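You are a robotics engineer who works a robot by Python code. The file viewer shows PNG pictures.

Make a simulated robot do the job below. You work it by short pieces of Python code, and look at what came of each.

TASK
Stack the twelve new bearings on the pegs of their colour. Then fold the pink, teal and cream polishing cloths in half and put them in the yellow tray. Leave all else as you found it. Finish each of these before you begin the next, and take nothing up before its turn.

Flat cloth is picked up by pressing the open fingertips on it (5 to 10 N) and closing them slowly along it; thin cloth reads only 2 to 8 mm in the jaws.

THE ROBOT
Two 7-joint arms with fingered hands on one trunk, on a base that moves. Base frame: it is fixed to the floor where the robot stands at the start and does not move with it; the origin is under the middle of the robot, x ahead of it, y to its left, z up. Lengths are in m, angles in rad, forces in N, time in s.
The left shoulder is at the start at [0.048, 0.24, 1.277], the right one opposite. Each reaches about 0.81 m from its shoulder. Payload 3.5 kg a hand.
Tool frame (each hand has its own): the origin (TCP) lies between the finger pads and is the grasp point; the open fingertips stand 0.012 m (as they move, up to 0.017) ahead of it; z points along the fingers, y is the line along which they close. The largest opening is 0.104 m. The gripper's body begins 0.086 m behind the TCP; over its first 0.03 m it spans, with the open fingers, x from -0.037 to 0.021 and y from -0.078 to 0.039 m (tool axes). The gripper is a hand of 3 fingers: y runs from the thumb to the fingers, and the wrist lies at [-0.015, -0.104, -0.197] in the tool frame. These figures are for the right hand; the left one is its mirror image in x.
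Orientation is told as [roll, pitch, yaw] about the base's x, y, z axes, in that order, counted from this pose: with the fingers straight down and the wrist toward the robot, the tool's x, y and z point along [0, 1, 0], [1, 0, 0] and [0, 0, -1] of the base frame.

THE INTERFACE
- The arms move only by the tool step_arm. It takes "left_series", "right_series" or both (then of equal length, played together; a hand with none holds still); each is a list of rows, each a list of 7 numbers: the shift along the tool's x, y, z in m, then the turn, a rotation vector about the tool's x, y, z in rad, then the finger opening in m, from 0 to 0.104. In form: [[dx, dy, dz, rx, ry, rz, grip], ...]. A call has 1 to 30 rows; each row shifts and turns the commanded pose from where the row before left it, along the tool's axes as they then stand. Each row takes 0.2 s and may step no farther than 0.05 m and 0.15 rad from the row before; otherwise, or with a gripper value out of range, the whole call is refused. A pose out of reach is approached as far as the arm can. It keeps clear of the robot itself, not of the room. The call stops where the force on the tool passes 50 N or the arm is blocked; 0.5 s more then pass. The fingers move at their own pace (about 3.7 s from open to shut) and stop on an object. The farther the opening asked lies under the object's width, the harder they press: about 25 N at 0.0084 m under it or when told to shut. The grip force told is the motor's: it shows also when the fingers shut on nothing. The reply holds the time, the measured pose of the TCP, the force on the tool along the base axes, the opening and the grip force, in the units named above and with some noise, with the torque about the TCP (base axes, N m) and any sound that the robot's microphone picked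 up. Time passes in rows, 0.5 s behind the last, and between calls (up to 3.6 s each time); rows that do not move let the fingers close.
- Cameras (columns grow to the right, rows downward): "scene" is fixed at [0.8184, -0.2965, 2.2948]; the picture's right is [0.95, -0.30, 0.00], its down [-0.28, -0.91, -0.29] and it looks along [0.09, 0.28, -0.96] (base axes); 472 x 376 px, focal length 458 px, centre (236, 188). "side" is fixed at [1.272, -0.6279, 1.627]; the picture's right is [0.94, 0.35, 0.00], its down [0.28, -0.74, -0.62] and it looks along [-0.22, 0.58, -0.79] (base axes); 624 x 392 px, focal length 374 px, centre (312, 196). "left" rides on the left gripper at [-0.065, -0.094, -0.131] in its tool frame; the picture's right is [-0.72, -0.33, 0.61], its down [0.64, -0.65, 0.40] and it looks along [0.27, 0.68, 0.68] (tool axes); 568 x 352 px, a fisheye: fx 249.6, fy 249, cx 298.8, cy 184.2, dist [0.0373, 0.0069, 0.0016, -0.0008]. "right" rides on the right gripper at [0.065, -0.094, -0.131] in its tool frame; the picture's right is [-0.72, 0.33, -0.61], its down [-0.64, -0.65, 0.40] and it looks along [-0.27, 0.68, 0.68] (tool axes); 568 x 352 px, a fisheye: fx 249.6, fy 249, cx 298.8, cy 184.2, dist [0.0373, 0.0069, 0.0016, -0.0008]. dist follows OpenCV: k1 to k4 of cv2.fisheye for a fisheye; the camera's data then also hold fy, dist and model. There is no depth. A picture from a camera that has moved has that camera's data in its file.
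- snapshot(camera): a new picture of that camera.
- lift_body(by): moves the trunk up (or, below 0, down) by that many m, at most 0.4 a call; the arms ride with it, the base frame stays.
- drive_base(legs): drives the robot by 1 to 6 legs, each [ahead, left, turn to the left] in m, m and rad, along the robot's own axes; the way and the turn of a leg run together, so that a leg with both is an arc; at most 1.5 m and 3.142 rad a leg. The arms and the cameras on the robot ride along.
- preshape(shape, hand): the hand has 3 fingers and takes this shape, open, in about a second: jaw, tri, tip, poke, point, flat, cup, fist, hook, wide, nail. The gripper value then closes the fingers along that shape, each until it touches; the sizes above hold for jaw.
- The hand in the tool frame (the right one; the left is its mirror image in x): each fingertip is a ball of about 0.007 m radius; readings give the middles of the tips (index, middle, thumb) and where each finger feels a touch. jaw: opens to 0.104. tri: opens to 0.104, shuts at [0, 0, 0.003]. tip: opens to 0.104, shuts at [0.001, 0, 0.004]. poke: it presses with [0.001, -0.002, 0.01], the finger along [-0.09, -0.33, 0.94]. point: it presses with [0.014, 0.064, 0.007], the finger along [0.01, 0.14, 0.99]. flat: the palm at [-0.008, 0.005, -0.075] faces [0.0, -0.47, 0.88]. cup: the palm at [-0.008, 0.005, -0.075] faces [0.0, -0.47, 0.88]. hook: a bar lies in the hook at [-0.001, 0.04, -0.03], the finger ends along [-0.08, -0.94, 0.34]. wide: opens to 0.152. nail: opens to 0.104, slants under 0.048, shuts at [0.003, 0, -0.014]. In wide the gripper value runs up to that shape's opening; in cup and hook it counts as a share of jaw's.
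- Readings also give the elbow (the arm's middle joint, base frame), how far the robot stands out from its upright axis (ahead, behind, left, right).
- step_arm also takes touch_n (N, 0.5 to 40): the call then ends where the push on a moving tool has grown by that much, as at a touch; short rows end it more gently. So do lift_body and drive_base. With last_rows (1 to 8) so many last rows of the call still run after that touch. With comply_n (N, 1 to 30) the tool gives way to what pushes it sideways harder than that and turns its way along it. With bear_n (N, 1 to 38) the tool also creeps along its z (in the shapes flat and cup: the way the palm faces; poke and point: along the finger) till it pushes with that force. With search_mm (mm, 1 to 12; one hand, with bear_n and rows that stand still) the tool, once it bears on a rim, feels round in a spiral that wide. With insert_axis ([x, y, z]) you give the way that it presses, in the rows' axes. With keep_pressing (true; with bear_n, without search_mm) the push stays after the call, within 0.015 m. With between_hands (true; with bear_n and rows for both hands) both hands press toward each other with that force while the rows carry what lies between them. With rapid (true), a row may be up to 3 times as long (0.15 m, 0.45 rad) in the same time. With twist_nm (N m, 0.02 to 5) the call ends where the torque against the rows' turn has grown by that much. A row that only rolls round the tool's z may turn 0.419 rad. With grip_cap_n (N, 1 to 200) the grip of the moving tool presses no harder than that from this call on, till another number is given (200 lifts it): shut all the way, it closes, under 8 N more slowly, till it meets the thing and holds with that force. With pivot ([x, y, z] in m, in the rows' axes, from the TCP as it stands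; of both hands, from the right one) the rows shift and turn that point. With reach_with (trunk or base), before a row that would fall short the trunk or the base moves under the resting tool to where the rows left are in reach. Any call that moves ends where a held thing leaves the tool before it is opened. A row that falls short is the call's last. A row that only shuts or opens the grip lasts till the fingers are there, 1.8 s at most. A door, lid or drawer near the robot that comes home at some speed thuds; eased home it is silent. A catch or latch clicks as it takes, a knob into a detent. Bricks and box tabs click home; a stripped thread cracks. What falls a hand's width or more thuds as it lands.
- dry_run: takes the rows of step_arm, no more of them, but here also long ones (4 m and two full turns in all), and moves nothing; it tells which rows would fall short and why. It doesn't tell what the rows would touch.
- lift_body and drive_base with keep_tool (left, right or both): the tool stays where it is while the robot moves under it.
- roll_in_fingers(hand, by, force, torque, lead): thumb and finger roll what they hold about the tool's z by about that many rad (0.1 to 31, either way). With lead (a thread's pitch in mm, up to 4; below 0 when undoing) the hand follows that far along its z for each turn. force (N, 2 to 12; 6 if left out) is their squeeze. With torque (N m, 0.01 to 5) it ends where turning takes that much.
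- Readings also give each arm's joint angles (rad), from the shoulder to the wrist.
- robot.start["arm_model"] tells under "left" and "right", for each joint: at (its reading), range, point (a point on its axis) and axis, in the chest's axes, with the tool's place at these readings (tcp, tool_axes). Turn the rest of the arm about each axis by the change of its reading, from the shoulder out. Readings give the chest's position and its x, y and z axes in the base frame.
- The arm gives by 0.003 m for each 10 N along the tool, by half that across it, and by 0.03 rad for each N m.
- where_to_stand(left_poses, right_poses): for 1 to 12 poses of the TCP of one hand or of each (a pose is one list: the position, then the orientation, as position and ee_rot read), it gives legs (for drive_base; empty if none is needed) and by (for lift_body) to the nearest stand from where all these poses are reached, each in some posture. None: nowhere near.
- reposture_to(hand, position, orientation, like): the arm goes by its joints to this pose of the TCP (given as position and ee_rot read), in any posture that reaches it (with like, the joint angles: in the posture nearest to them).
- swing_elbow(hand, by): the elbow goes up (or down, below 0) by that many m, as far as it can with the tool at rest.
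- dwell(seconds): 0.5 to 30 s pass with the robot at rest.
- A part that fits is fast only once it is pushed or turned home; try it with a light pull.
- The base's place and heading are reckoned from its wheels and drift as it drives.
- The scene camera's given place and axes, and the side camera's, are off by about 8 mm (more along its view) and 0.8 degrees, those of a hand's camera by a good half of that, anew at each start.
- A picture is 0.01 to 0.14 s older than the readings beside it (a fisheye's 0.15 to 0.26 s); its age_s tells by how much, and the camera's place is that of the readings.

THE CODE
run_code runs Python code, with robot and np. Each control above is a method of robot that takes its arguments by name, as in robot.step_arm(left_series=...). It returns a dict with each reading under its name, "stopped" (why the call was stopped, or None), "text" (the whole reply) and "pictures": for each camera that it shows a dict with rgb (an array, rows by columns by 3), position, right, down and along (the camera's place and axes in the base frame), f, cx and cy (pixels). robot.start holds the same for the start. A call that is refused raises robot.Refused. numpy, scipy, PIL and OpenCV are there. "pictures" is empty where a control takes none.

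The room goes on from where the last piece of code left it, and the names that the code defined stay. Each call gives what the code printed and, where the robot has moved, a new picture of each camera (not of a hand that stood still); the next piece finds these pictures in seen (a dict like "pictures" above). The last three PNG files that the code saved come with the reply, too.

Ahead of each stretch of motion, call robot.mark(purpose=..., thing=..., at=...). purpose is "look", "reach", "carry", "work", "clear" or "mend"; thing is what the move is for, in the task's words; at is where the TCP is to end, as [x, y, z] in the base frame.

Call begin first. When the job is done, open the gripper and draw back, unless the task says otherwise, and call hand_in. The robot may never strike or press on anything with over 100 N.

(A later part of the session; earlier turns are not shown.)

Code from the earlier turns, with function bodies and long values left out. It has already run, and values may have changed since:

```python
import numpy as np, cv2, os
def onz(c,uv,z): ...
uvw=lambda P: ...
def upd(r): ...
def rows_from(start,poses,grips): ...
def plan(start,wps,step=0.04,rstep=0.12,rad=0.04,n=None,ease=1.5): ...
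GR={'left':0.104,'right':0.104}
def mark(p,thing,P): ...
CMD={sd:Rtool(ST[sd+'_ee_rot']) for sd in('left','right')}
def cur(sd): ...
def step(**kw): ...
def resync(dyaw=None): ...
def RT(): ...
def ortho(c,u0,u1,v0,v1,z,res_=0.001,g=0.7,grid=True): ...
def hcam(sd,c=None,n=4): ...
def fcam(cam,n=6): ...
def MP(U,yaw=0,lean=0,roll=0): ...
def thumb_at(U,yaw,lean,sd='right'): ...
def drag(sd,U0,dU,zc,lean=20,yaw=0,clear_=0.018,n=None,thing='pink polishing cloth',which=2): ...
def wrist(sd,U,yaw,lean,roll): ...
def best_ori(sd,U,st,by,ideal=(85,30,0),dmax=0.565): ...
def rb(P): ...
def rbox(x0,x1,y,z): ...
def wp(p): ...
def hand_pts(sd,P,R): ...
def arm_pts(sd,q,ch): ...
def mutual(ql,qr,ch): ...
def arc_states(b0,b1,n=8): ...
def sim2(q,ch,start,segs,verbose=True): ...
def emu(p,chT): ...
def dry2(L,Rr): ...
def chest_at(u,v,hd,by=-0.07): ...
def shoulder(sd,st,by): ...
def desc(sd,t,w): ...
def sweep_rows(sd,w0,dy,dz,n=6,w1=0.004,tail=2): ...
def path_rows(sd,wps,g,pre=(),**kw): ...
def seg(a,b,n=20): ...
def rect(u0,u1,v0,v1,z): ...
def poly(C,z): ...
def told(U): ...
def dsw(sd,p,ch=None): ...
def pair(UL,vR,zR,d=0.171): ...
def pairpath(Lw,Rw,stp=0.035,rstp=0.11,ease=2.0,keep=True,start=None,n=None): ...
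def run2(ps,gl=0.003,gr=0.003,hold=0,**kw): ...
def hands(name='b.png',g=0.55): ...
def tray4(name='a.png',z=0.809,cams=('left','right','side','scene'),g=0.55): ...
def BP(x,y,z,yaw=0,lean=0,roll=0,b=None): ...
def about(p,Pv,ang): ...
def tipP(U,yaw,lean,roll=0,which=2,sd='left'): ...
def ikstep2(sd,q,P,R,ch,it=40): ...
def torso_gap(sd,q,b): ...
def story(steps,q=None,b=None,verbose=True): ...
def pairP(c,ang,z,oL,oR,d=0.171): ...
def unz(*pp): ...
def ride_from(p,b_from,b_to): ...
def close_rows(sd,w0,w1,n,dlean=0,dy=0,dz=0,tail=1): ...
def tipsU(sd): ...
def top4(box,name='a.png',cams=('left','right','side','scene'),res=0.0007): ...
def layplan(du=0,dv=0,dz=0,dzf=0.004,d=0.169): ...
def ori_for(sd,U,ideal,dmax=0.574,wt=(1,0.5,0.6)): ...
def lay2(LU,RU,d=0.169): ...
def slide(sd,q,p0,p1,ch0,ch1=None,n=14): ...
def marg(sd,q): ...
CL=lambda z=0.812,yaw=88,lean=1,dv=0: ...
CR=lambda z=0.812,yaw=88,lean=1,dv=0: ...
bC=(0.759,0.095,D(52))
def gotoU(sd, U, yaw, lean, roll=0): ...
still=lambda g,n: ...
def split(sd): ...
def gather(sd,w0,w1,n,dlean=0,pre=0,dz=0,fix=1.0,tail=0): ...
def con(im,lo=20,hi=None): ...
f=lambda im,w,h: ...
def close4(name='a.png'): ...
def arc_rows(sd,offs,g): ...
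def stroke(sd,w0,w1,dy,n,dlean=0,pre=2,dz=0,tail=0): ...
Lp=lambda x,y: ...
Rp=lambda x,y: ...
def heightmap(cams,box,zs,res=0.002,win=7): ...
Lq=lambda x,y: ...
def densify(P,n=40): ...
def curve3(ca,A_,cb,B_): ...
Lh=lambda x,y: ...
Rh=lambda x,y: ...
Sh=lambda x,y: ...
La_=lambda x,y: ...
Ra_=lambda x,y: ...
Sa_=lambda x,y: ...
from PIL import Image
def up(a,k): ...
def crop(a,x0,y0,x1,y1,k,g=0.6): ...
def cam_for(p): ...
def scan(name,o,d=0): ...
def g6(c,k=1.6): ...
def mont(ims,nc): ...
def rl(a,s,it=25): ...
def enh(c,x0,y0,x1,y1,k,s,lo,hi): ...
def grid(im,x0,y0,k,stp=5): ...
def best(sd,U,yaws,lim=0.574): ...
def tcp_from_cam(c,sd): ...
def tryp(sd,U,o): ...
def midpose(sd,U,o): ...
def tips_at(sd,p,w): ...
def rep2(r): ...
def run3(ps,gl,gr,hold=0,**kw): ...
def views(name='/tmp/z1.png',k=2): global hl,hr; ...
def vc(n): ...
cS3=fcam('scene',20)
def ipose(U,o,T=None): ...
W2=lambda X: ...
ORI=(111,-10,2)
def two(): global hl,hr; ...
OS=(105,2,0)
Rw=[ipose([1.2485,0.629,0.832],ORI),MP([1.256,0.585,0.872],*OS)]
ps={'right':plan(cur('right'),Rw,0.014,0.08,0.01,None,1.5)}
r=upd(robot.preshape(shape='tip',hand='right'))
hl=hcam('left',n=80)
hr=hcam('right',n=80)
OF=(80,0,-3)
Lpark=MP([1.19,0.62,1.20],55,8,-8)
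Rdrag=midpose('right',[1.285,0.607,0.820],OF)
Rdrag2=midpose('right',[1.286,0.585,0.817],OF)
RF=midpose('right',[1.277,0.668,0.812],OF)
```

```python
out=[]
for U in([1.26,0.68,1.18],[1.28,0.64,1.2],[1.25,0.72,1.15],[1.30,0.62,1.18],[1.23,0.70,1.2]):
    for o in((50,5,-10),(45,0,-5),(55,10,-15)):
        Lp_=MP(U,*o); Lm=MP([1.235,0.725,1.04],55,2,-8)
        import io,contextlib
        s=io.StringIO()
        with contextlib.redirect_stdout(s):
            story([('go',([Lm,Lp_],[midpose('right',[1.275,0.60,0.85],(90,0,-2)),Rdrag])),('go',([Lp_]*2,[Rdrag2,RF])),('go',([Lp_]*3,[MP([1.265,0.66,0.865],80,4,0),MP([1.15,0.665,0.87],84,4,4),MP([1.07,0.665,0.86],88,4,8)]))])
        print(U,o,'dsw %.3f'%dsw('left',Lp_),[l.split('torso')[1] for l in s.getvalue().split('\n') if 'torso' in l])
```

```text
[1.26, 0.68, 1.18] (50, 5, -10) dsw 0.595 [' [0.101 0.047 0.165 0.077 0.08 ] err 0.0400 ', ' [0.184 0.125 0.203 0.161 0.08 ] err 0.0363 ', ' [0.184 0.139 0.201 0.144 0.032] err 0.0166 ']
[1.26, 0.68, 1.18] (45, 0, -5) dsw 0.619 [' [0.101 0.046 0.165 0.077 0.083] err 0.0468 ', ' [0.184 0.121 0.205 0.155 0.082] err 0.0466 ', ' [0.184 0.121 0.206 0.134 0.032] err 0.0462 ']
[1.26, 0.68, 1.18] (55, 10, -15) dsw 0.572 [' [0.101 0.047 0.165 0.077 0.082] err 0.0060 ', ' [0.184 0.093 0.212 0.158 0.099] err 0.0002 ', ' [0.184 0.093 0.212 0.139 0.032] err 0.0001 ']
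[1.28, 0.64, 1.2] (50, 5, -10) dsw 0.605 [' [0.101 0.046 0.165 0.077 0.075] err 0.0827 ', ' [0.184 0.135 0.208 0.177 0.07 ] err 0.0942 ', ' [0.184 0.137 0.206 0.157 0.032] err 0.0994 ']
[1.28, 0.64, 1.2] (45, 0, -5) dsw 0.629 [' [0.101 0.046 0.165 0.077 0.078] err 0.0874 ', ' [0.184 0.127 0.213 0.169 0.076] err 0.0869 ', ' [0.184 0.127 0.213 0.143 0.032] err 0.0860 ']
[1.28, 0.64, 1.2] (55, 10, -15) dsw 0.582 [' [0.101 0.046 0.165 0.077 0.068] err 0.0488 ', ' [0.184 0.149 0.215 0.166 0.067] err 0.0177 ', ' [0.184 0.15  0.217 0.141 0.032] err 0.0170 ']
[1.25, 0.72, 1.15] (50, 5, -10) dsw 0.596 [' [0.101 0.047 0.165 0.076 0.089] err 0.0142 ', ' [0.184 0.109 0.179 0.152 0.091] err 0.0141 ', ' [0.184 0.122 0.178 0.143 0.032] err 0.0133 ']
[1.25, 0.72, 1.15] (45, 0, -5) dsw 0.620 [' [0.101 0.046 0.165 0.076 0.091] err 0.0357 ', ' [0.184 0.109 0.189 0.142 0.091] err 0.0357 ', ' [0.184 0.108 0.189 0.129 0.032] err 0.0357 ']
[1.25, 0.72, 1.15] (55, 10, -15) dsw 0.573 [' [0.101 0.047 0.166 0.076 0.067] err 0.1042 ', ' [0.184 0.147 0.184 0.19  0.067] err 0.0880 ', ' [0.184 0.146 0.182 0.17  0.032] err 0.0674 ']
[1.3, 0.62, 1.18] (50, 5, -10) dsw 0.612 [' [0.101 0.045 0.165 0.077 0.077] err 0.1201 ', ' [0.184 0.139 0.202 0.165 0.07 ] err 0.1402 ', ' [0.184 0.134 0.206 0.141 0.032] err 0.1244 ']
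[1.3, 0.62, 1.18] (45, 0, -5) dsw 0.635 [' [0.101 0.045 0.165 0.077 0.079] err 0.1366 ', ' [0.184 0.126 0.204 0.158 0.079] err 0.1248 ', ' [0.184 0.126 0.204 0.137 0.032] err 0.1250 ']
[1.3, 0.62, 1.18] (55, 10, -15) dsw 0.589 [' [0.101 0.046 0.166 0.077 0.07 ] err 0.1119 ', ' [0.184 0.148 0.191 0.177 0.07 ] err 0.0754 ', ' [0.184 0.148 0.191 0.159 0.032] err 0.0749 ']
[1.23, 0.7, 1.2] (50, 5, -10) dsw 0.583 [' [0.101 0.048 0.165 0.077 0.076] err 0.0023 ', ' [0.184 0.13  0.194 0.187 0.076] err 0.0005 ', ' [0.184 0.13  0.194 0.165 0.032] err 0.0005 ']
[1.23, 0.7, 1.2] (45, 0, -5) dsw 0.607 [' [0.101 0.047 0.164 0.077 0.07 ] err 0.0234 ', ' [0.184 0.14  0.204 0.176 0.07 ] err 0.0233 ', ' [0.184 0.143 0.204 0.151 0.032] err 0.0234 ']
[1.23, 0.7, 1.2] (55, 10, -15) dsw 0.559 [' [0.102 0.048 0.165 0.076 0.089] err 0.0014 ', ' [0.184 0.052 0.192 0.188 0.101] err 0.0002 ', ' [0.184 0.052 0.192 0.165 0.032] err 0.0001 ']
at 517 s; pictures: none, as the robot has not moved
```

```python
Lpark=MP([1.243,0.69,1.19],55,10,-15); Lm=MP([1.217,0.72,1.04],57,6,-12)
Rm_=midpose('right',[1.275,0.60,0.868],(90,1,-2)); Rh_=midpose('right',[1.284,0.607,0.845],OF)
print('%.3f'%dsw('left',Lpark))
q,w=story([('go',([Lm,Lpark],[Rm_,Rh_]))])
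if w>0.04:
    mark('mend','cream polishing cloth',Rdrag[0])
    r=upd(robot.preshape(shape='jaw',hand='right')); GR['right']=r['right_grip_width']
    ps=pairpath([Lm,Lpark],[Rm_,Rh_],stp=0.025,rstp=0.08,keep=False); n=len(ps['left'])
    ps['right']=ps['right'][:]; ps['right']+=[midpose('right',[1.2845,0.607,z],OF) for z in(0.834,0.825,0.820)]; ps['left']+=[ps['left'][-1]]*3
    t=dry2(ps['left'],ps['right']); print(n,t)
    if t[0]=='every row is in reach':
        r=run3(ps,0.067,list(np.linspace(GR['right'],0.026,n+1)[1:]))
        hr=hcam('right',n=10); g6(hr,2.4).save('/tmp/z1.png')
```

```text
0.564
go cab/fan/wall/mutual/torso [0.1   0.028 0.166 0.078 0.107] err 0.0002 
   L [1.23 0.69 1.19] elb [0.84 0.58 1.27] [ 1.88 -0.14 -1.25  0.71  0.96 -1.2   0.99] 
   R [1.27 0.61 0.85] elb [1.15 0.25 1.  ] [ 0.87  0.16 -0.4   1.17  0.46 -1.18 -0.21]
at 517 s; pictures: none, as the robot has not moved
```

```python
Lpark=MP([1.247,0.69,1.19],55,9,-14); Lm=MP([1.230,0.724,1.04],55,3,-9)
print('%.3f %.3f'%(dsw('left',Lm),dsw('left',Lpark)))
q,w=story([('go',([Lm,Lpark],[Rm_,Rh_]))])
ps=pairpath([Lm,Lpark],[Rm_,Rh_],stp=0.025,rstp=0.08,keep=False); n=len(ps['left']); print([round(float(dsw('left',p)),3) for p in ps['left']])
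ps['right']+=[midpose('right',[1.2845,0.607,z],OF) for z in(0.834,0.825,0.820)]; ps['left']+=[ps['left'][-1]]*3
t=dry2(ps['left'],ps['right']); print(n,t)
if w>0.04 and t[0]=='every row is in reach':
    mark('mend','cream polishing cloth',Rdrag[0])
    r=upd(robot.preshape(shape='jaw',hand='right')); GR['right']=r['right_grip_width']
    r=run3(ps,0.067,list(np.linspace(GR['right'],0.026,n+1)[1:]))
    hr=hcam('right',n=10); g6(hr,2.4).save('/tmp/z1.png')
```

```text
0.575 0.572
go cab/fan/wall/mutual/torso [0.101 0.045 0.166 0.077 0.102] err 0.0002 
   L [1.24 0.69 1.19] elb [0.85 0.56 1.27] [ 1.91 -0.21 -1.25  0.58  1.   -1.18  0.93] 
   R [1.27 0.61 0.85] elb [1.15 0.25 1.  ] [ 0.87  0.16 -0.4   1.17  0.46 -1.18 -0.21]
[0.559, 0.561, 0.565, 0.569, 0.572, 0.575, 0.577, 0.578, 0.578, 0.576, 0.574, 0.573, 0.572]
13 ['every row is in reach']
t 521.8 None
  left [1.2369 0.6907 1.19  ] F [0.6, 0.0, -0.9] w 0.0654 gf 0.2 elb [0.85 0.56 1.28] tips [[1.275, 0.719, 1.194], [1.262, 0.729, 1.191], [1.224, 0.657, 1.181]]
  right [1.2732 0.6073 0.8238] F [0.5, -0.6, 1.1] w 0.0277 gf 0.1 elb [1.16 0.24 1.  ] tips [[1.281, 0.626, 0.82], [1.297, 0.624, 0.82], [1.279, 0.587, 0.82]]
   {'cab': 0.183, 'fan': 0.088, 'wall': 0.202, 'tab': 0.322} []
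at 522 s; pictures: scene, right, left, side, z1.png
```

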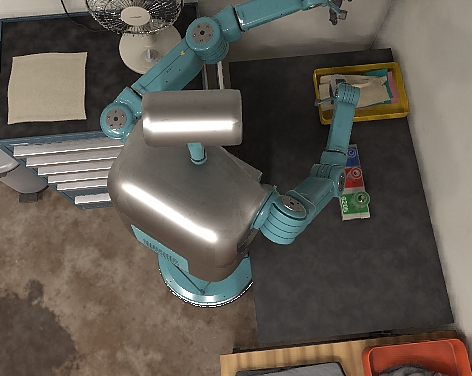

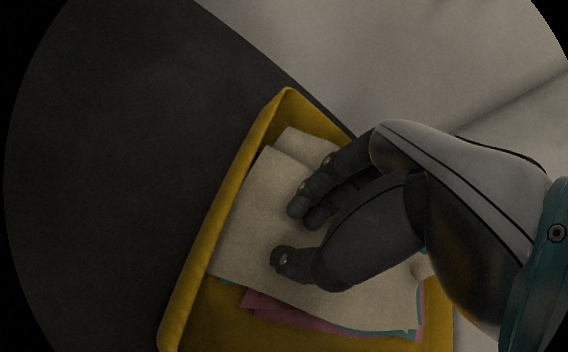

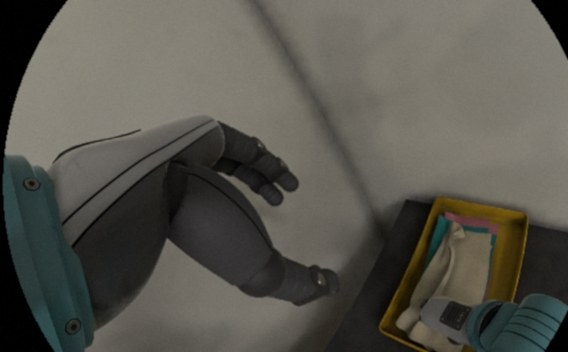

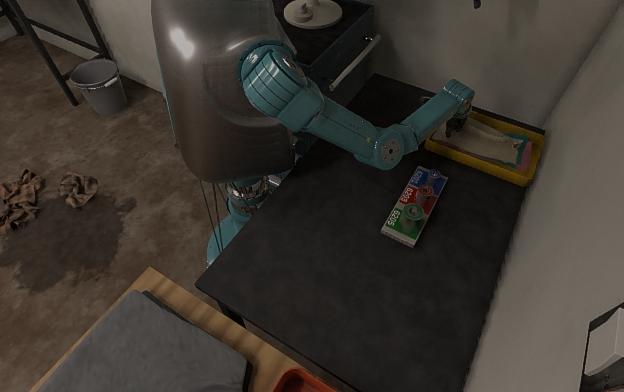

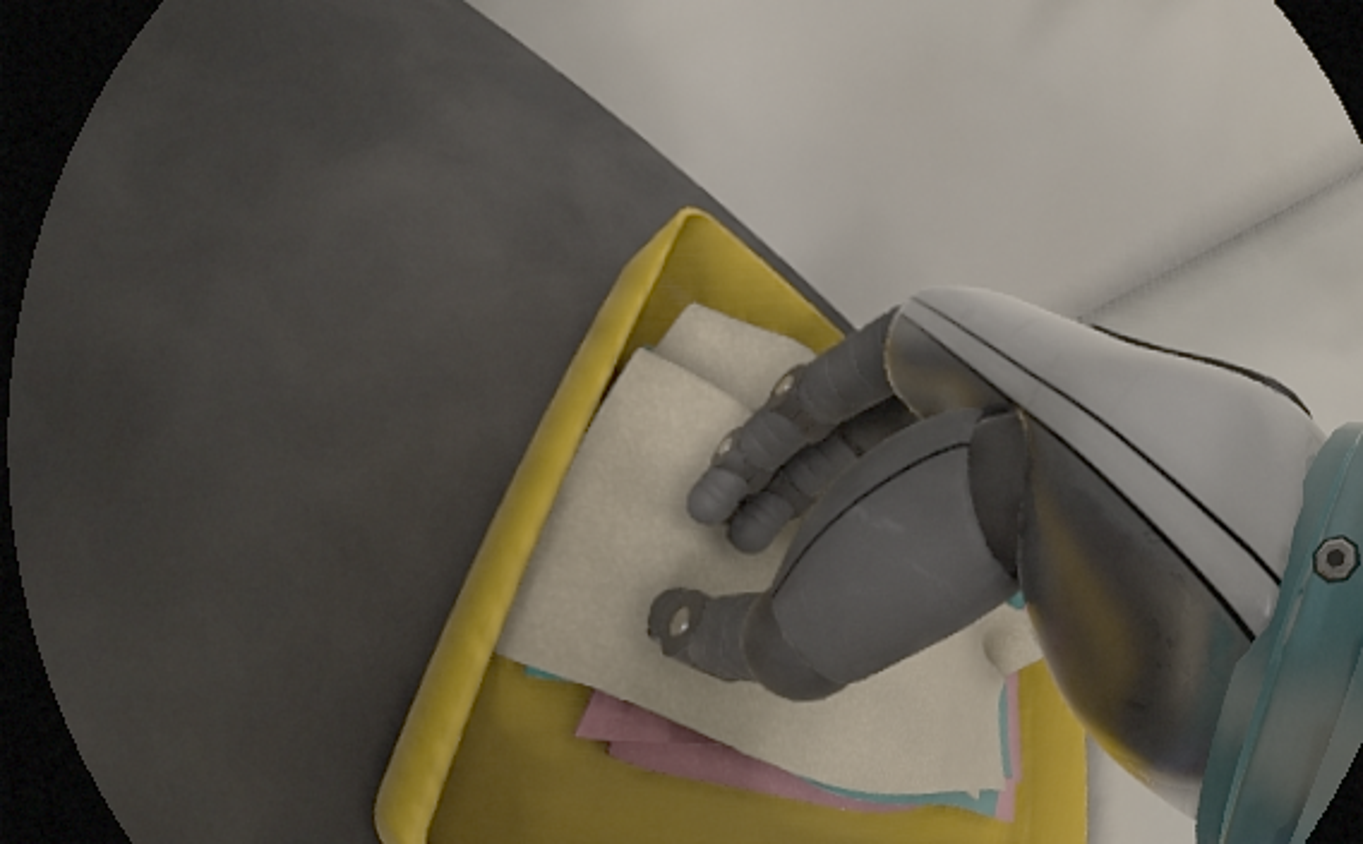

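```python
ps={'right':[midpose('right',U,OF) for U in([1.2845,0.607,0.8175],[1.2845,0.607,0.817],[1.2845,0.607,0.817],[1.2846,0.604,0.817],[1.2848,0.599,0.817],[1.285,0.594,0.817],[1.2852,0.590,0.817],[1.2853,0.589,0.817])]}
mark('mend','cream polishing cloth',ps['right'][-1][0])
r=run3(ps,0,0.026,bear_n=4)
Rw=[midpose('right',[1.2853,0.590,0.838],OF),midpose('right',[1.279,0.64,0.852],OF),midpose('right',[1.277,0.668,0.850],OF)]
ps={'right':plan(cur('right'),Rw,0.016,0.1,0.012,None,1.5)}
mark('mend','cream polishing cloth',Rw[-1][0])
r=run3(ps,0,0.026)
hl=hcam('left',n=20); hr=hcam('right',n=20); g6(hr,2.4).save('/tmp/z1.png')
mont([Image.fromarray(ortho(c_,1.21,1.40,0.51,0.73,0.822,res_=0.0003,g=0.55)) for c_ in(hl,hr)],2).save('/tmp/z2.png')
```

```text
t 523.9 None
  left [1.2372 0.6902 1.19  ] F [0.7, 0.1, -0.7] w 0.0654 gf 0.1 elb [0.85 0.56 1.28] tips [[1.275, 0.719, 1.194], [1.263, 0.728, 1.191], [1.224, 0.656, 1.181]]
  right [1.2739 0.5908 0.8212] F [1.0, 0.9, 4.5] w 0.0247 gf 0.1 elb [1.16 0.22 0.99] tips [[1.281, 0.611, 0.817], [1.298, 0.608, 0.817], [1.28, 0.57, 0.818]]
   {'cab': 0.183, 'fan': 0.088, 'wall': 0.202, 'tab': 0.322} []
t 525.9 None
  left [1.2375 0.6902 1.19  ] F [1.2, -0.1, -0.5] w 0.0654 gf 0.1 elb [0.85 0.56 1.28] tips [[1.275, 0.719, 1.194], [1.263, 0.728, 1.191], [1.224, 0.656, 1.181]]
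  right [1.2666 0.6672 0.852 ] F [0.6, -0.5, 0.8] w 0.0255 gf 0.1 elb [1.15 0.3  1.06] tips [[1.274, 0.688, 0.847], [1.291, 0.684, 0.848], [1.273, 0.646, 0.849]]
   {'cab': 0.183, 'fan': 0.088, 'wall': 0.202, 'tab': 0.322} []
at 526 s; pictures: scene, right, side, z1.png, z2.png
```

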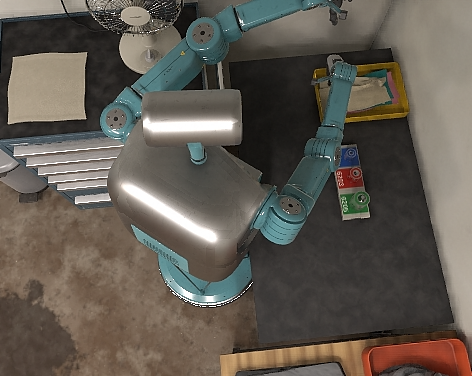

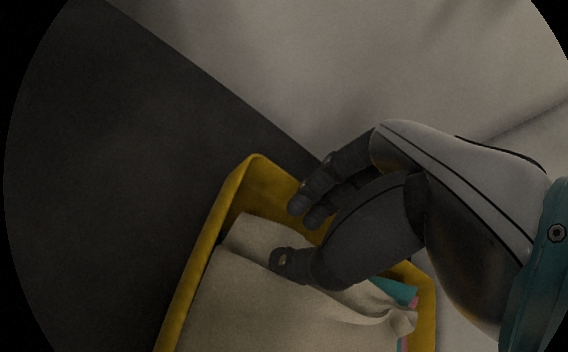

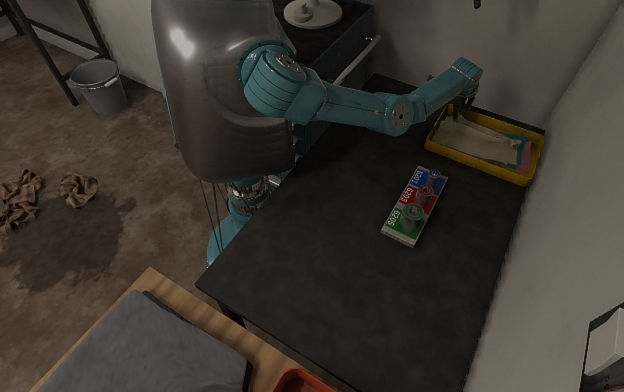

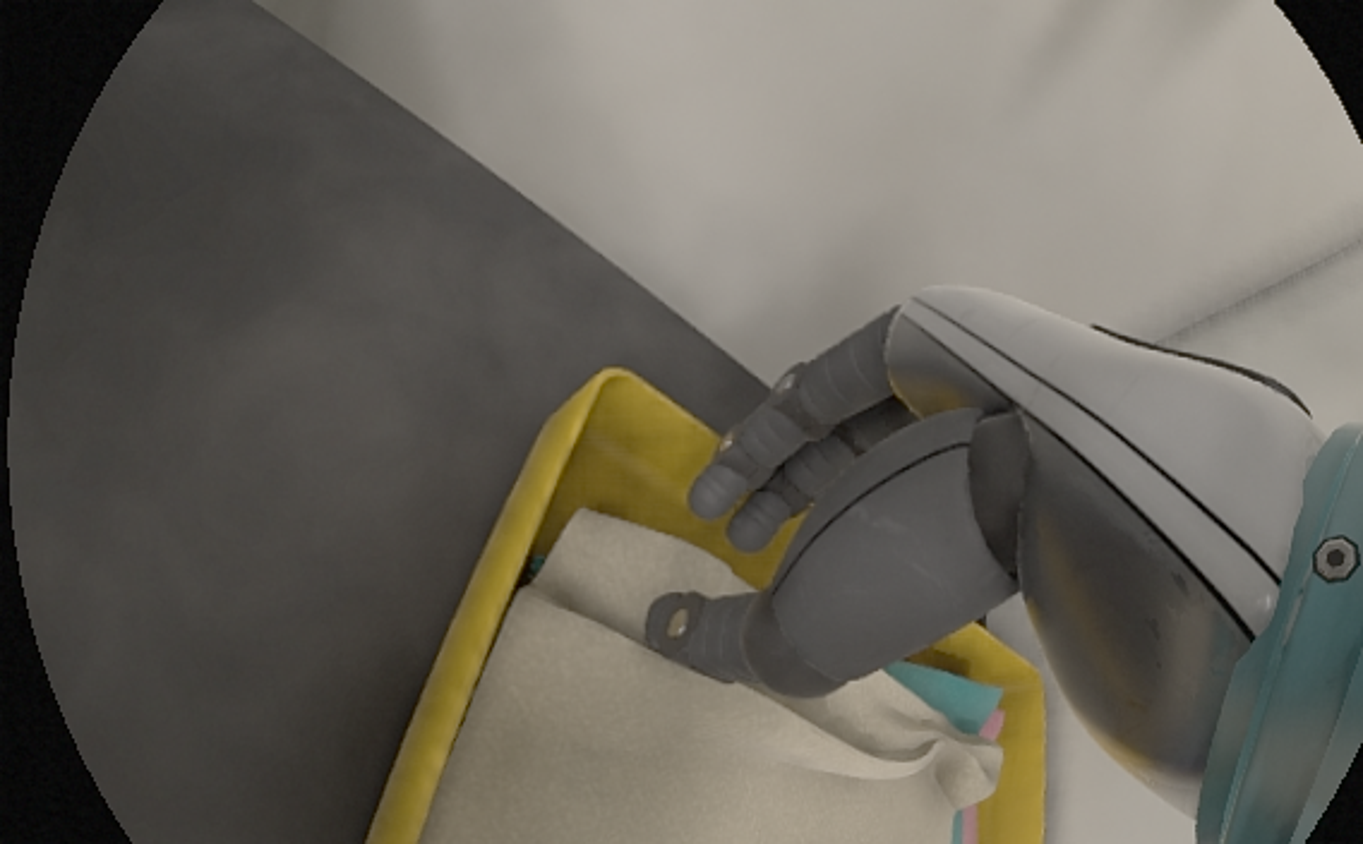

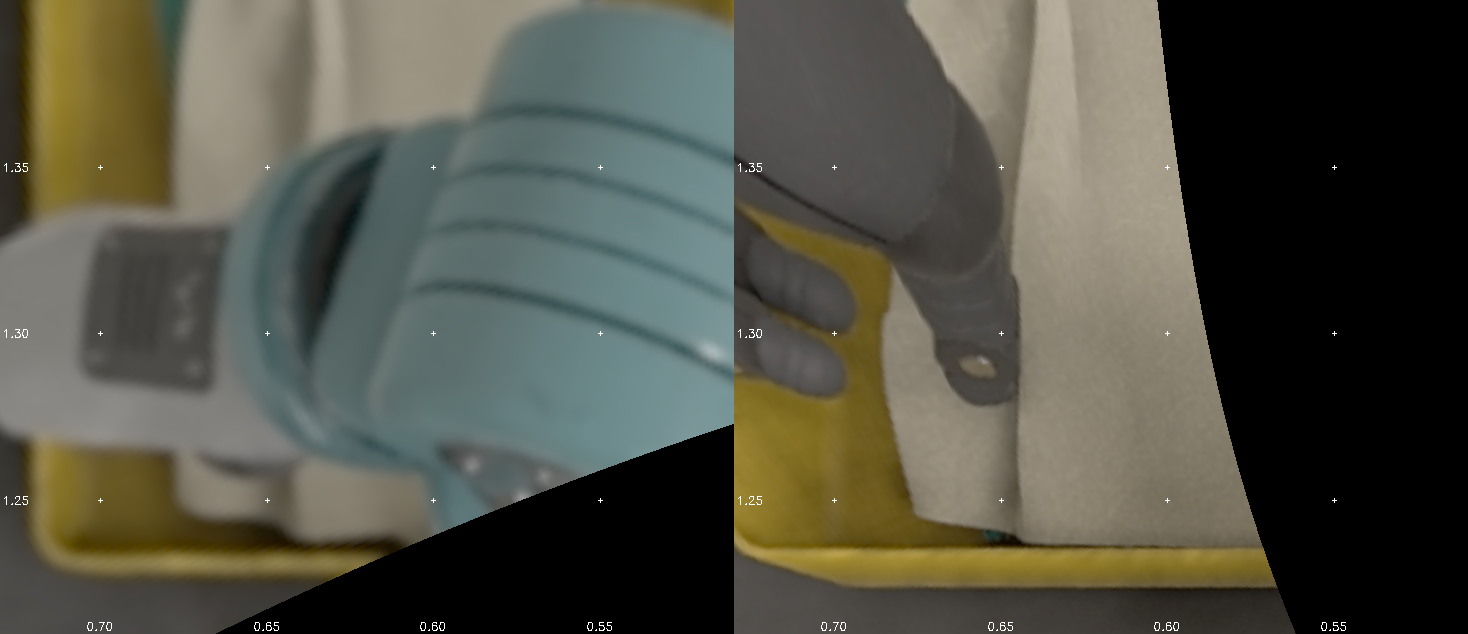

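```python
OF=(78,-3,-5)
Rw=[midpose('right',[1.277,0.6725,z],OF) for z in(0.842,0.831,0.822,0.816,0.8135)]
print('%.3f'%dsw('right',Rw[-1]),tips_at('right',Rw[-1],0.02).tolist())
t=robot.dry_run(right_series=rows_from(cur('right'),Rw,[0.02]*5))['text'].split('\n')[0]; print(t)
if t.startswith('every'):
    mark('mend','cream polishing cloth',Rw[-1][0])
    r=run3({'right':Rw},0,0.020)
    r=step(right_series=still(0.020,3),bear_n=5); rep2(r); print(r['right_wrist_torque'],r['right_fingertips'])
    hr=hcam('right',n=20); enh(hr,210,150,400,310,7,0.6,3,130).save('/tmp/z1.png')
```

```text
0.581 [[1.273, 0.691, 0.811], [1.29, 0.687, 0.813], [1.272, 0.656, 0.815]]
every row is in reach
t 527.3 None
  left [1.2368 0.6888 1.1907] F [0.5, 0.2, -0.5] w 0.0654 gf 0.1 elb [0.85 0.56 1.28] tips [[1.274, 0.717, 1.194], [1.262, 0.727, 1.191], [1.224, 0.655, 1.182]]
  right [1.2669 0.6739 0.8199] F [-2.3, -7.1, 10.0] w 0.0186 gf 0.1 elb [1.13 0.33 1.09] tips [[1.275, 0.691, 0.815], [1.29, 0.686, 0.816], [1.273, 0.657, 0.818]]
   {'cab': 0.183, 'fan': 0.089, 'wall': 0.203, 'tab': 0.322} ['right_touch: [-, [-0.0098, 0.0465, -0.0208], -]']
t 528.4 None
  left [1.2373 0.6897 1.1904] F [0.7, 0.1, -0.4] w 0.0654 gf 0.1 elb [0.85 0.56 1.28] tips [[1.275, 0.718, 1.194], [1.263, 0.728, 1.191], [1.224, 0.656, 1.181]]
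  right [1.2664 0.673  0.8198] F [0.3, -3.2, 4.2] w 0.0217 gf 0.0 elb [1.13 0.33 1.09] tips [[1.275, 0.69, 0.815], [1.291, 0.689, 0.816], [1.273, 0.654, 0.818]]
   {'cab': 0.183, 'fan': 0.089, 'wall': 0.203, 'tab': 0.322} ['right_touch: [-, [-0.0087, 0.0507, -0.0215], -]']
[0.13, 0.01, -0.05] [[0.0055, 0.0171, 0.0036], [-0.011, 0.0193, 0.0038], [-0.0005, -0.0194, 0.0029]]
at 528 s; pictures: scene, right, side, z1.png
```

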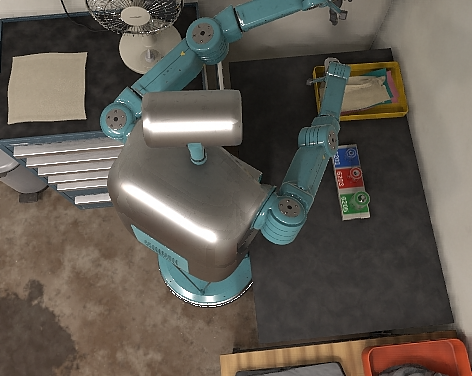

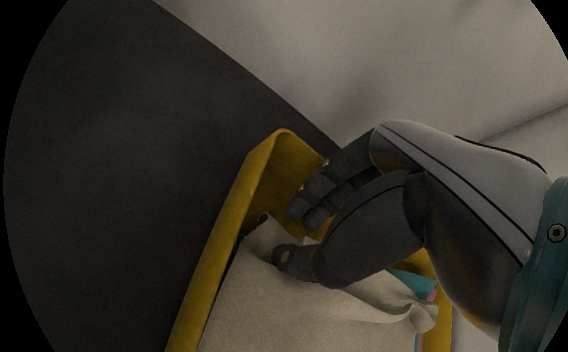

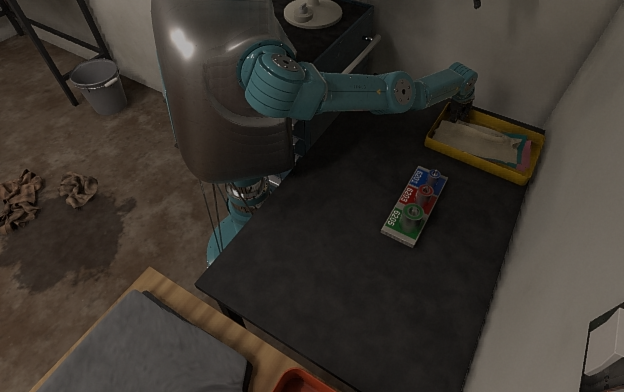

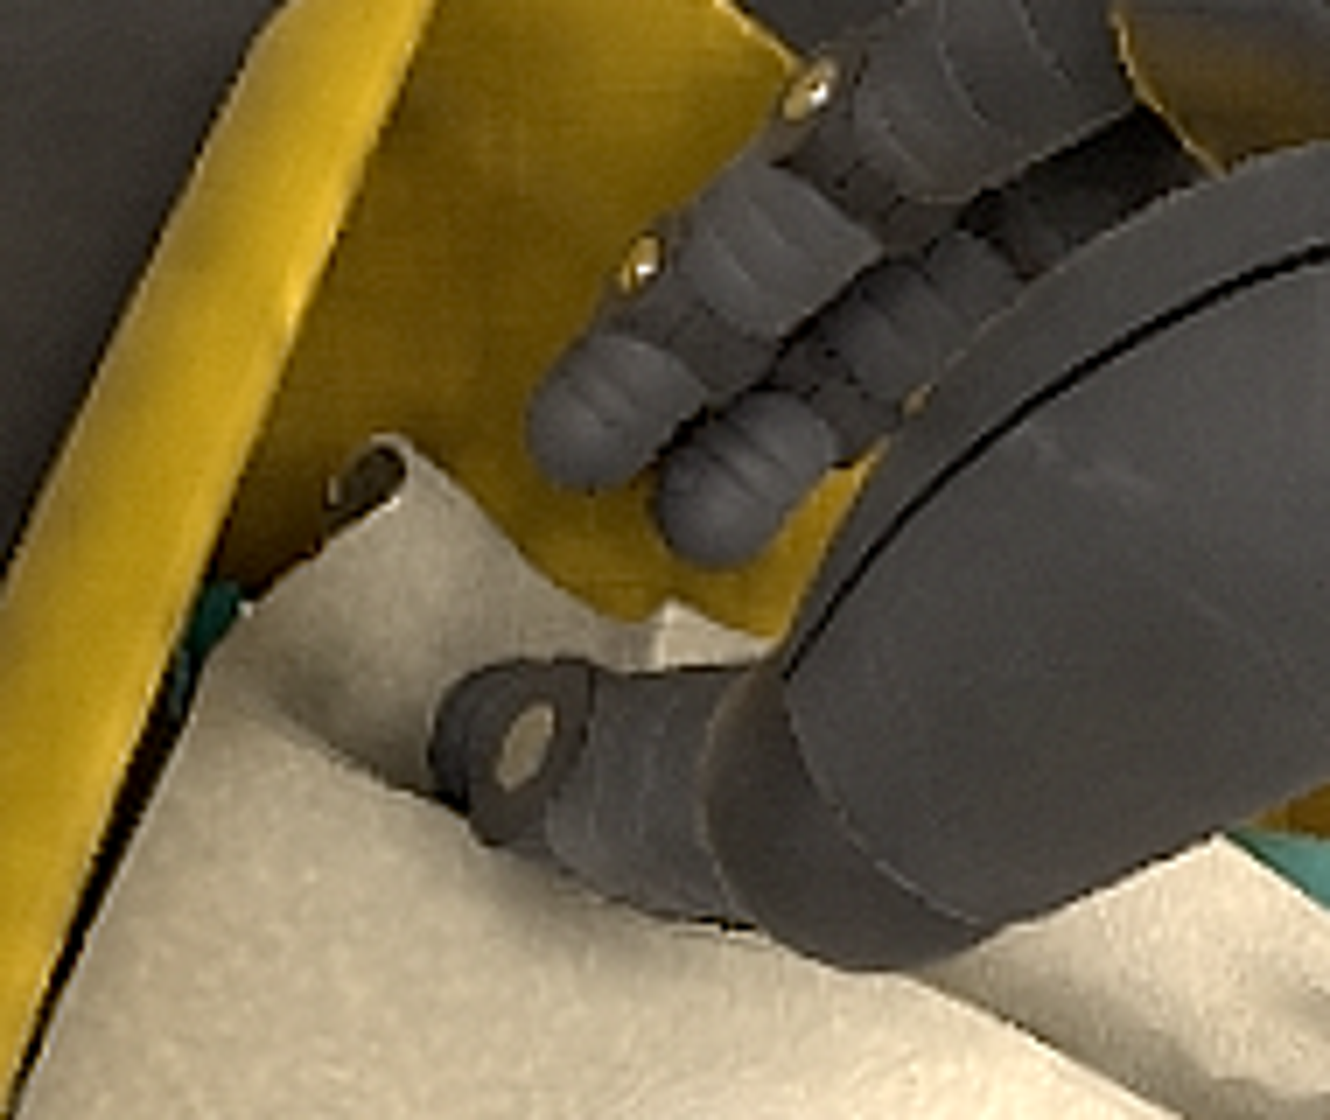

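```python
for k,p in(('loop top',(265.7,212.9)),('contour1',(284,229)),('dip',(298.6,238.6)),('step',(305.5,236)),('teal',(241,235))):
    print(k,[uvw(onz(hr,np.array(p),z)).round(3).tolist() for z in(0.808,0.816,0.824)])
cS4=fcam('scene',16); cD5=fcam('side',30)
mont([Image.fromarray(ortho(c_,1.20,1.56,0.49,0.74,0.838,res_=0.0005,g=0.8)) for c_ in(cS3,cS4)],2).save('/tmp/z1.png')
enh(cD5,425,85,505,145,14,0.6,5,120).save('/tmp/z2.png')
```

```text
loop top [[1.255, 0.68, 0.808], [1.251, 0.675, 0.816], [1.247, 0.671, 0.824]]
contour1 [[1.273, 0.676, 0.808], [1.268, 0.672, 0.816], [1.263, 0.668, 0.824]]
dip [[1.288, 0.675, 0.808], [1.282, 0.671, 0.816], [1.276, 0.667, 0.824]]
step [[1.293, 0.679, 0.808], [1.287, 0.675, 0.816], [1.281, 0.671, 0.824]]
teal [[1.244, 0.657, 0.808], [1.24, 0.654, 0.816], [1.237, 0.651, 0.824]]
at 528 s; pictures: z1.png, z2.png
```

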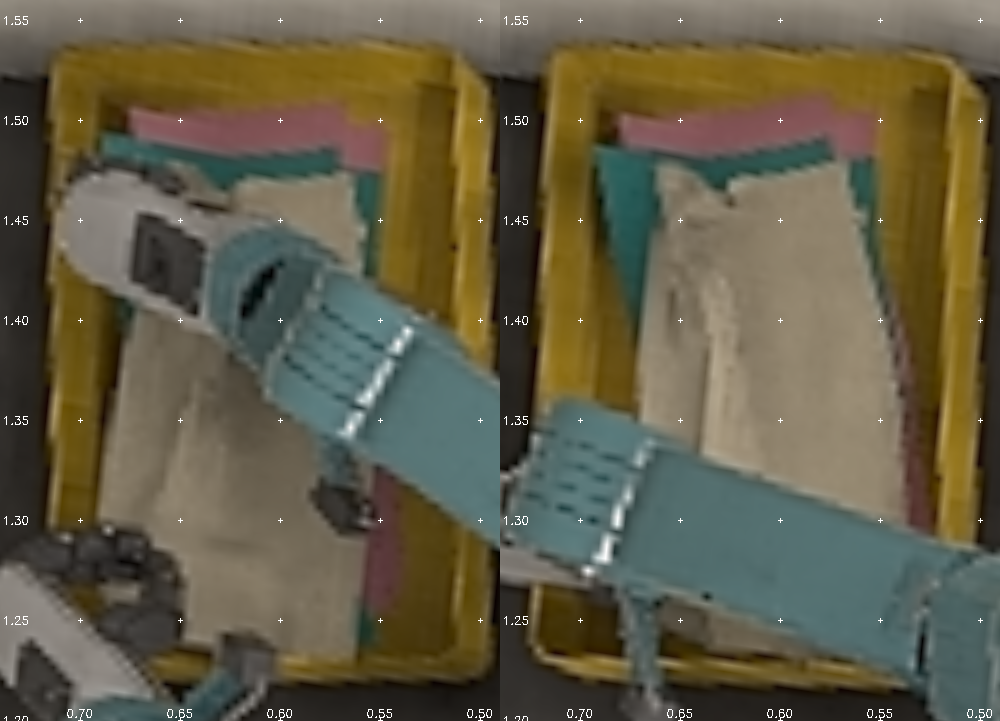

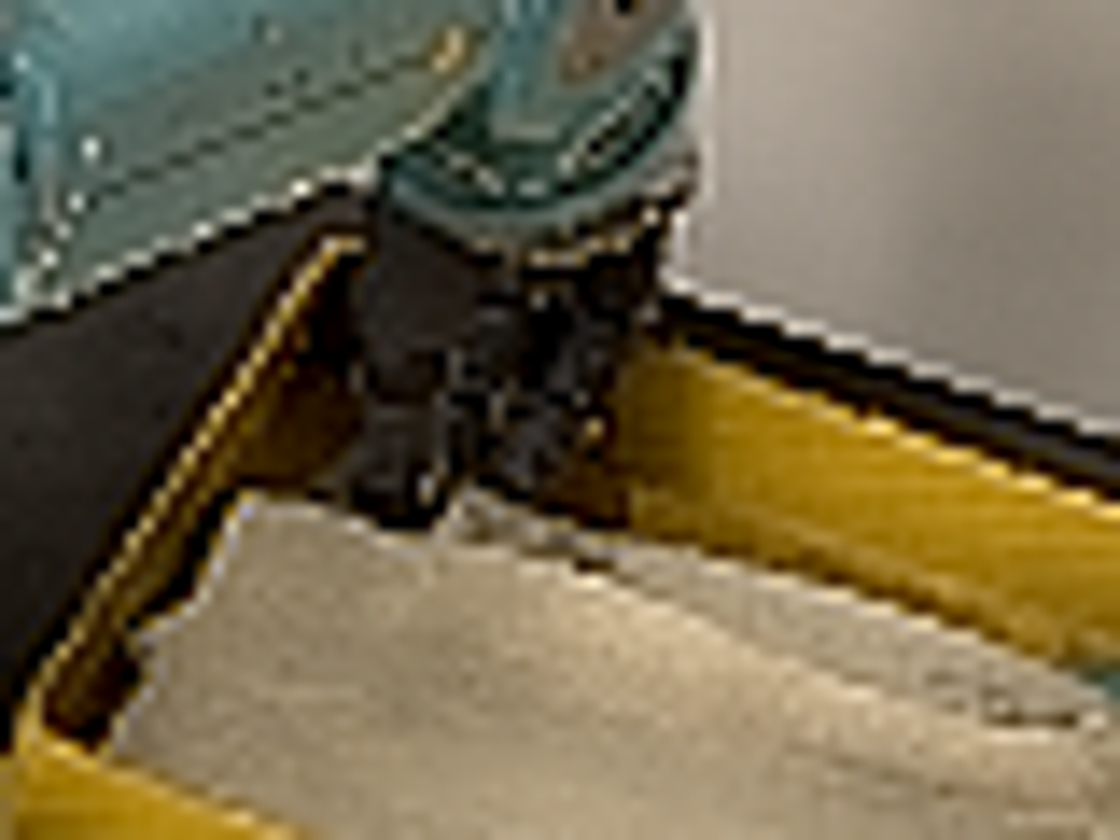

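```python
CMD['right']=MP([0,0,0],*OF)[1]
mark('mend','cream polishing cloth',midpose('right',[1.274,0.660,0.813],OF)[0])
r=step(right_series=[[0,-0.005,0.002,0,0,0,0.016]]+still(0.016,4),bear_n=5); rep2(r); print(r['right_wrist_torque'],r['right_fingertips'])
hr=hcam('right',n=20); enh(hr,210,150,400,310,6,0.6,3,130).save('/tmp/z1.png')
```

```text
t 529.9 stopped in row 5 (right hand): the held thing left the tool; the commanded pose is now the measured one
  left [1.2374 0.6901 1.19  ] F [0.3, -0.1, -0.4] w 0.0654 gf 0.0 elb [0.85 0.56 1.28] tips [[1.275, 0.719, 1.194], [1.263, 0.728, 1.191], [1.224, 0.656, 1.181]]
  right [1.2641 0.6684 0.8181] F [0.7, 0.1, 2.9] w 0.016 gf 0.1 elb [1.14 0.32 1.08] tips [[1.271, 0.684, 0.812], [1.288, 0.682, 0.814], [1.27, 0.65, 0.816]]
   {'cab': 0.182, 'fan': 0.088, 'wall': 0.202, 'tab': 0.322} []
[0.01, 0.08, 0.03] [[0.0063, 0.0152, 0.0046], [-0.011, 0.0165, 0.0039], [0.0001, -0.018, 0.0028]]
at 530 s; pictures: scene, right, side, z1.png
```

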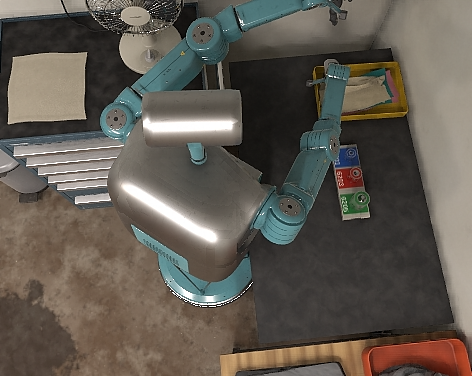

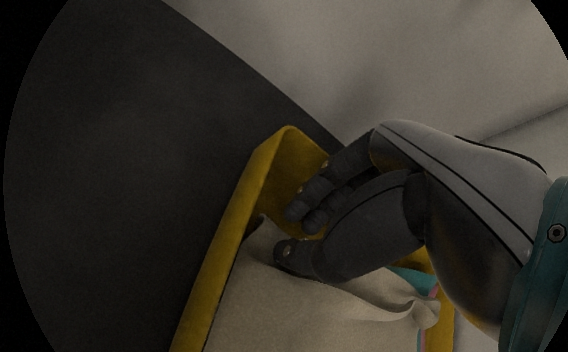

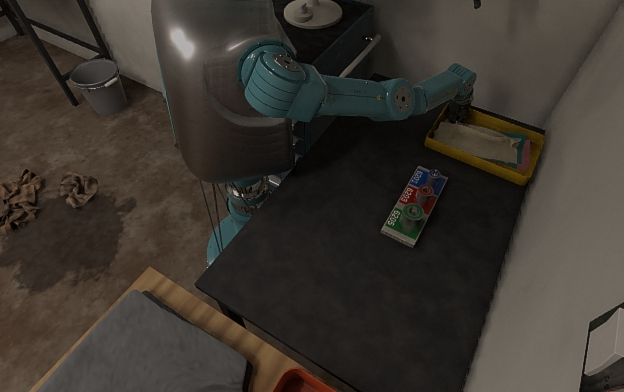

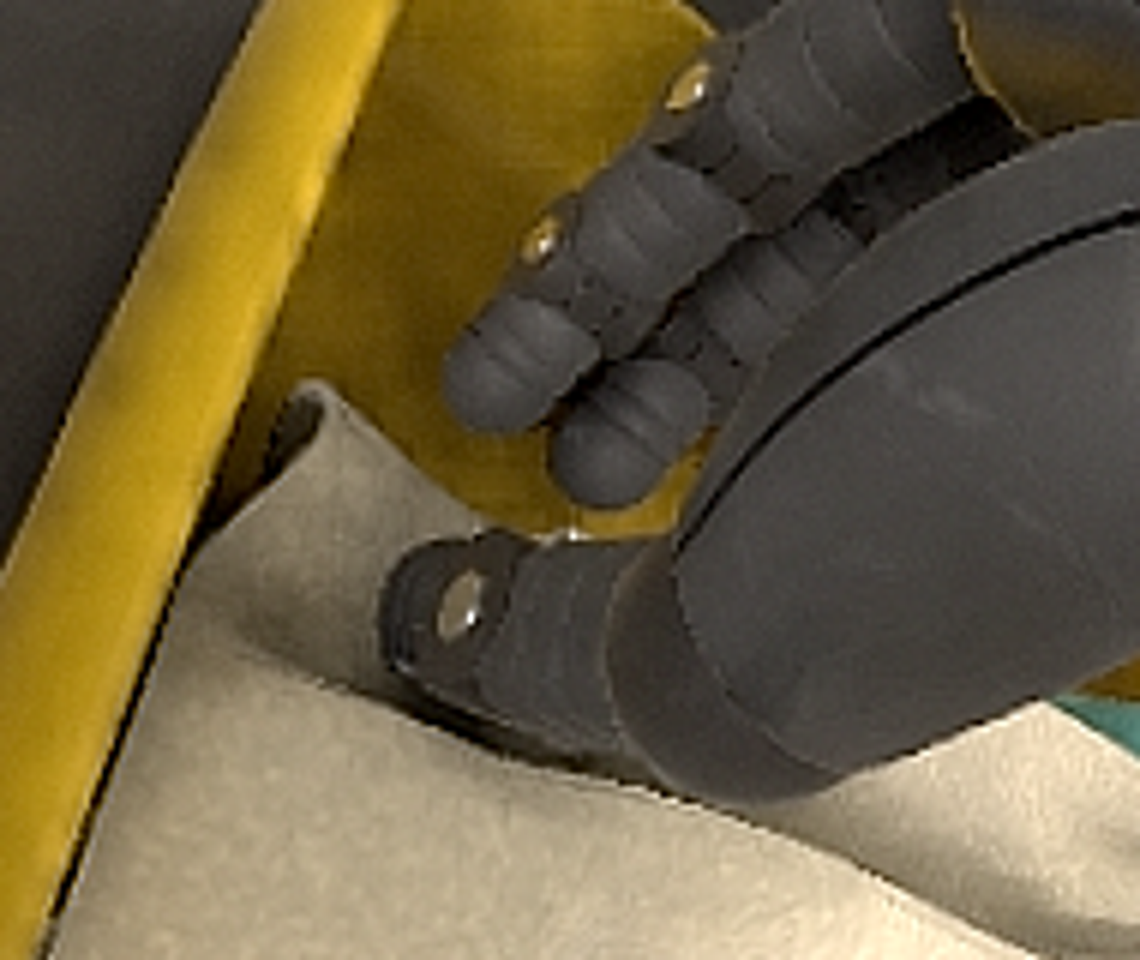

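```python
resync()
mark('mend','cream polishing cloth',midpose('right',[1.273,0.658,0.813],OF)[0])
rows=[[0,0,0.0008,0,0,0,0.016]]+[[0,-0.0016,0,0,0,0,w] for w in(0.0125,0.009,0.0055,0.002)]+still(0.0,3)
r=step(right_series=rows,bear_n=5,grip_cap_n=8); rep2(r); print(r['right_fingertips'])
hr=hcam('right',n=10); A=enh(hr,210,150,400,310,5,0.6,3,130)
if r['right_gripper_force']>3:
    P,R=cur('right'); ps={'right':[(P+[0,0,z],R) for z in(0.003,0.008,0.014,0.02,0.025)]}
    mark('mend','cream polishing cloth',ps['right'][-1][0])
    r=run3(ps,0,0.0); print(r['right_fingertips'])
hr=hcam('right',n=10); mont([A,enh(hr,210,150,400,310,5,0.6,3,130)],2).save('/tmp/z1.png')
```

```text
t 532.0 None
  left [1.2373 0.6899 1.1901] F [0.6, -0.1, -0.7] w 0.0654 gf 0.0 elb [0.85 0.56 1.28] tips [[1.275, 0.718, 1.194], [1.263, 0.728, 1.191], [1.224, 0.656, 1.181]]
  right [1.2629 0.6624 0.8163] F [1.3, -0.1, 5.8] w 0.0091 gf 8.2 elb [1.14 0.31 1.06] tips [[1.269, 0.669, 0.813], [1.286, 0.673, 0.813], [1.272, 0.657, 0.815]]
   {'cab': 0.183, 'fan': 0.089, 'wall': 0.202, 'tab': 0.322} []
[[0.0054, 0.006, 0.0025], [-0.0109, 0.0134, 0.0039], [-0.0002, -0.0055, 0.0012]]
t 533.3 None
  left [1.2375 0.6903 1.19  ] F [0.3, -0.5, -0.2] w 0.0654 gf 0.0 elb [0.85 0.56 1.28] tips [[1.275, 0.719, 1.194], [1.263, 0.729, 1.191], [1.224, 0.656, 1.181]]
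  right [1.2632 0.6617 0.839 ] F [0.6, -0.4, 0.5] w 0.0076 gf 8.0 elb [1.15 0.31 1.06] tips [[1.269, 0.668, 0.837], [1.286, 0.667, 0.837], [1.273, 0.657, 0.838]]
   {'cab': 0.182, 'fan': 0.088, 'wall': 0.202, 'tab': 0.322} []
[[0.0057, 0.0057, 0.0015], [-0.0112, 0.0085, 0.0022], [-0.0004, -0.004, 0.0017]]
at 533 s; pictures: scene, right, side, z1.png
```

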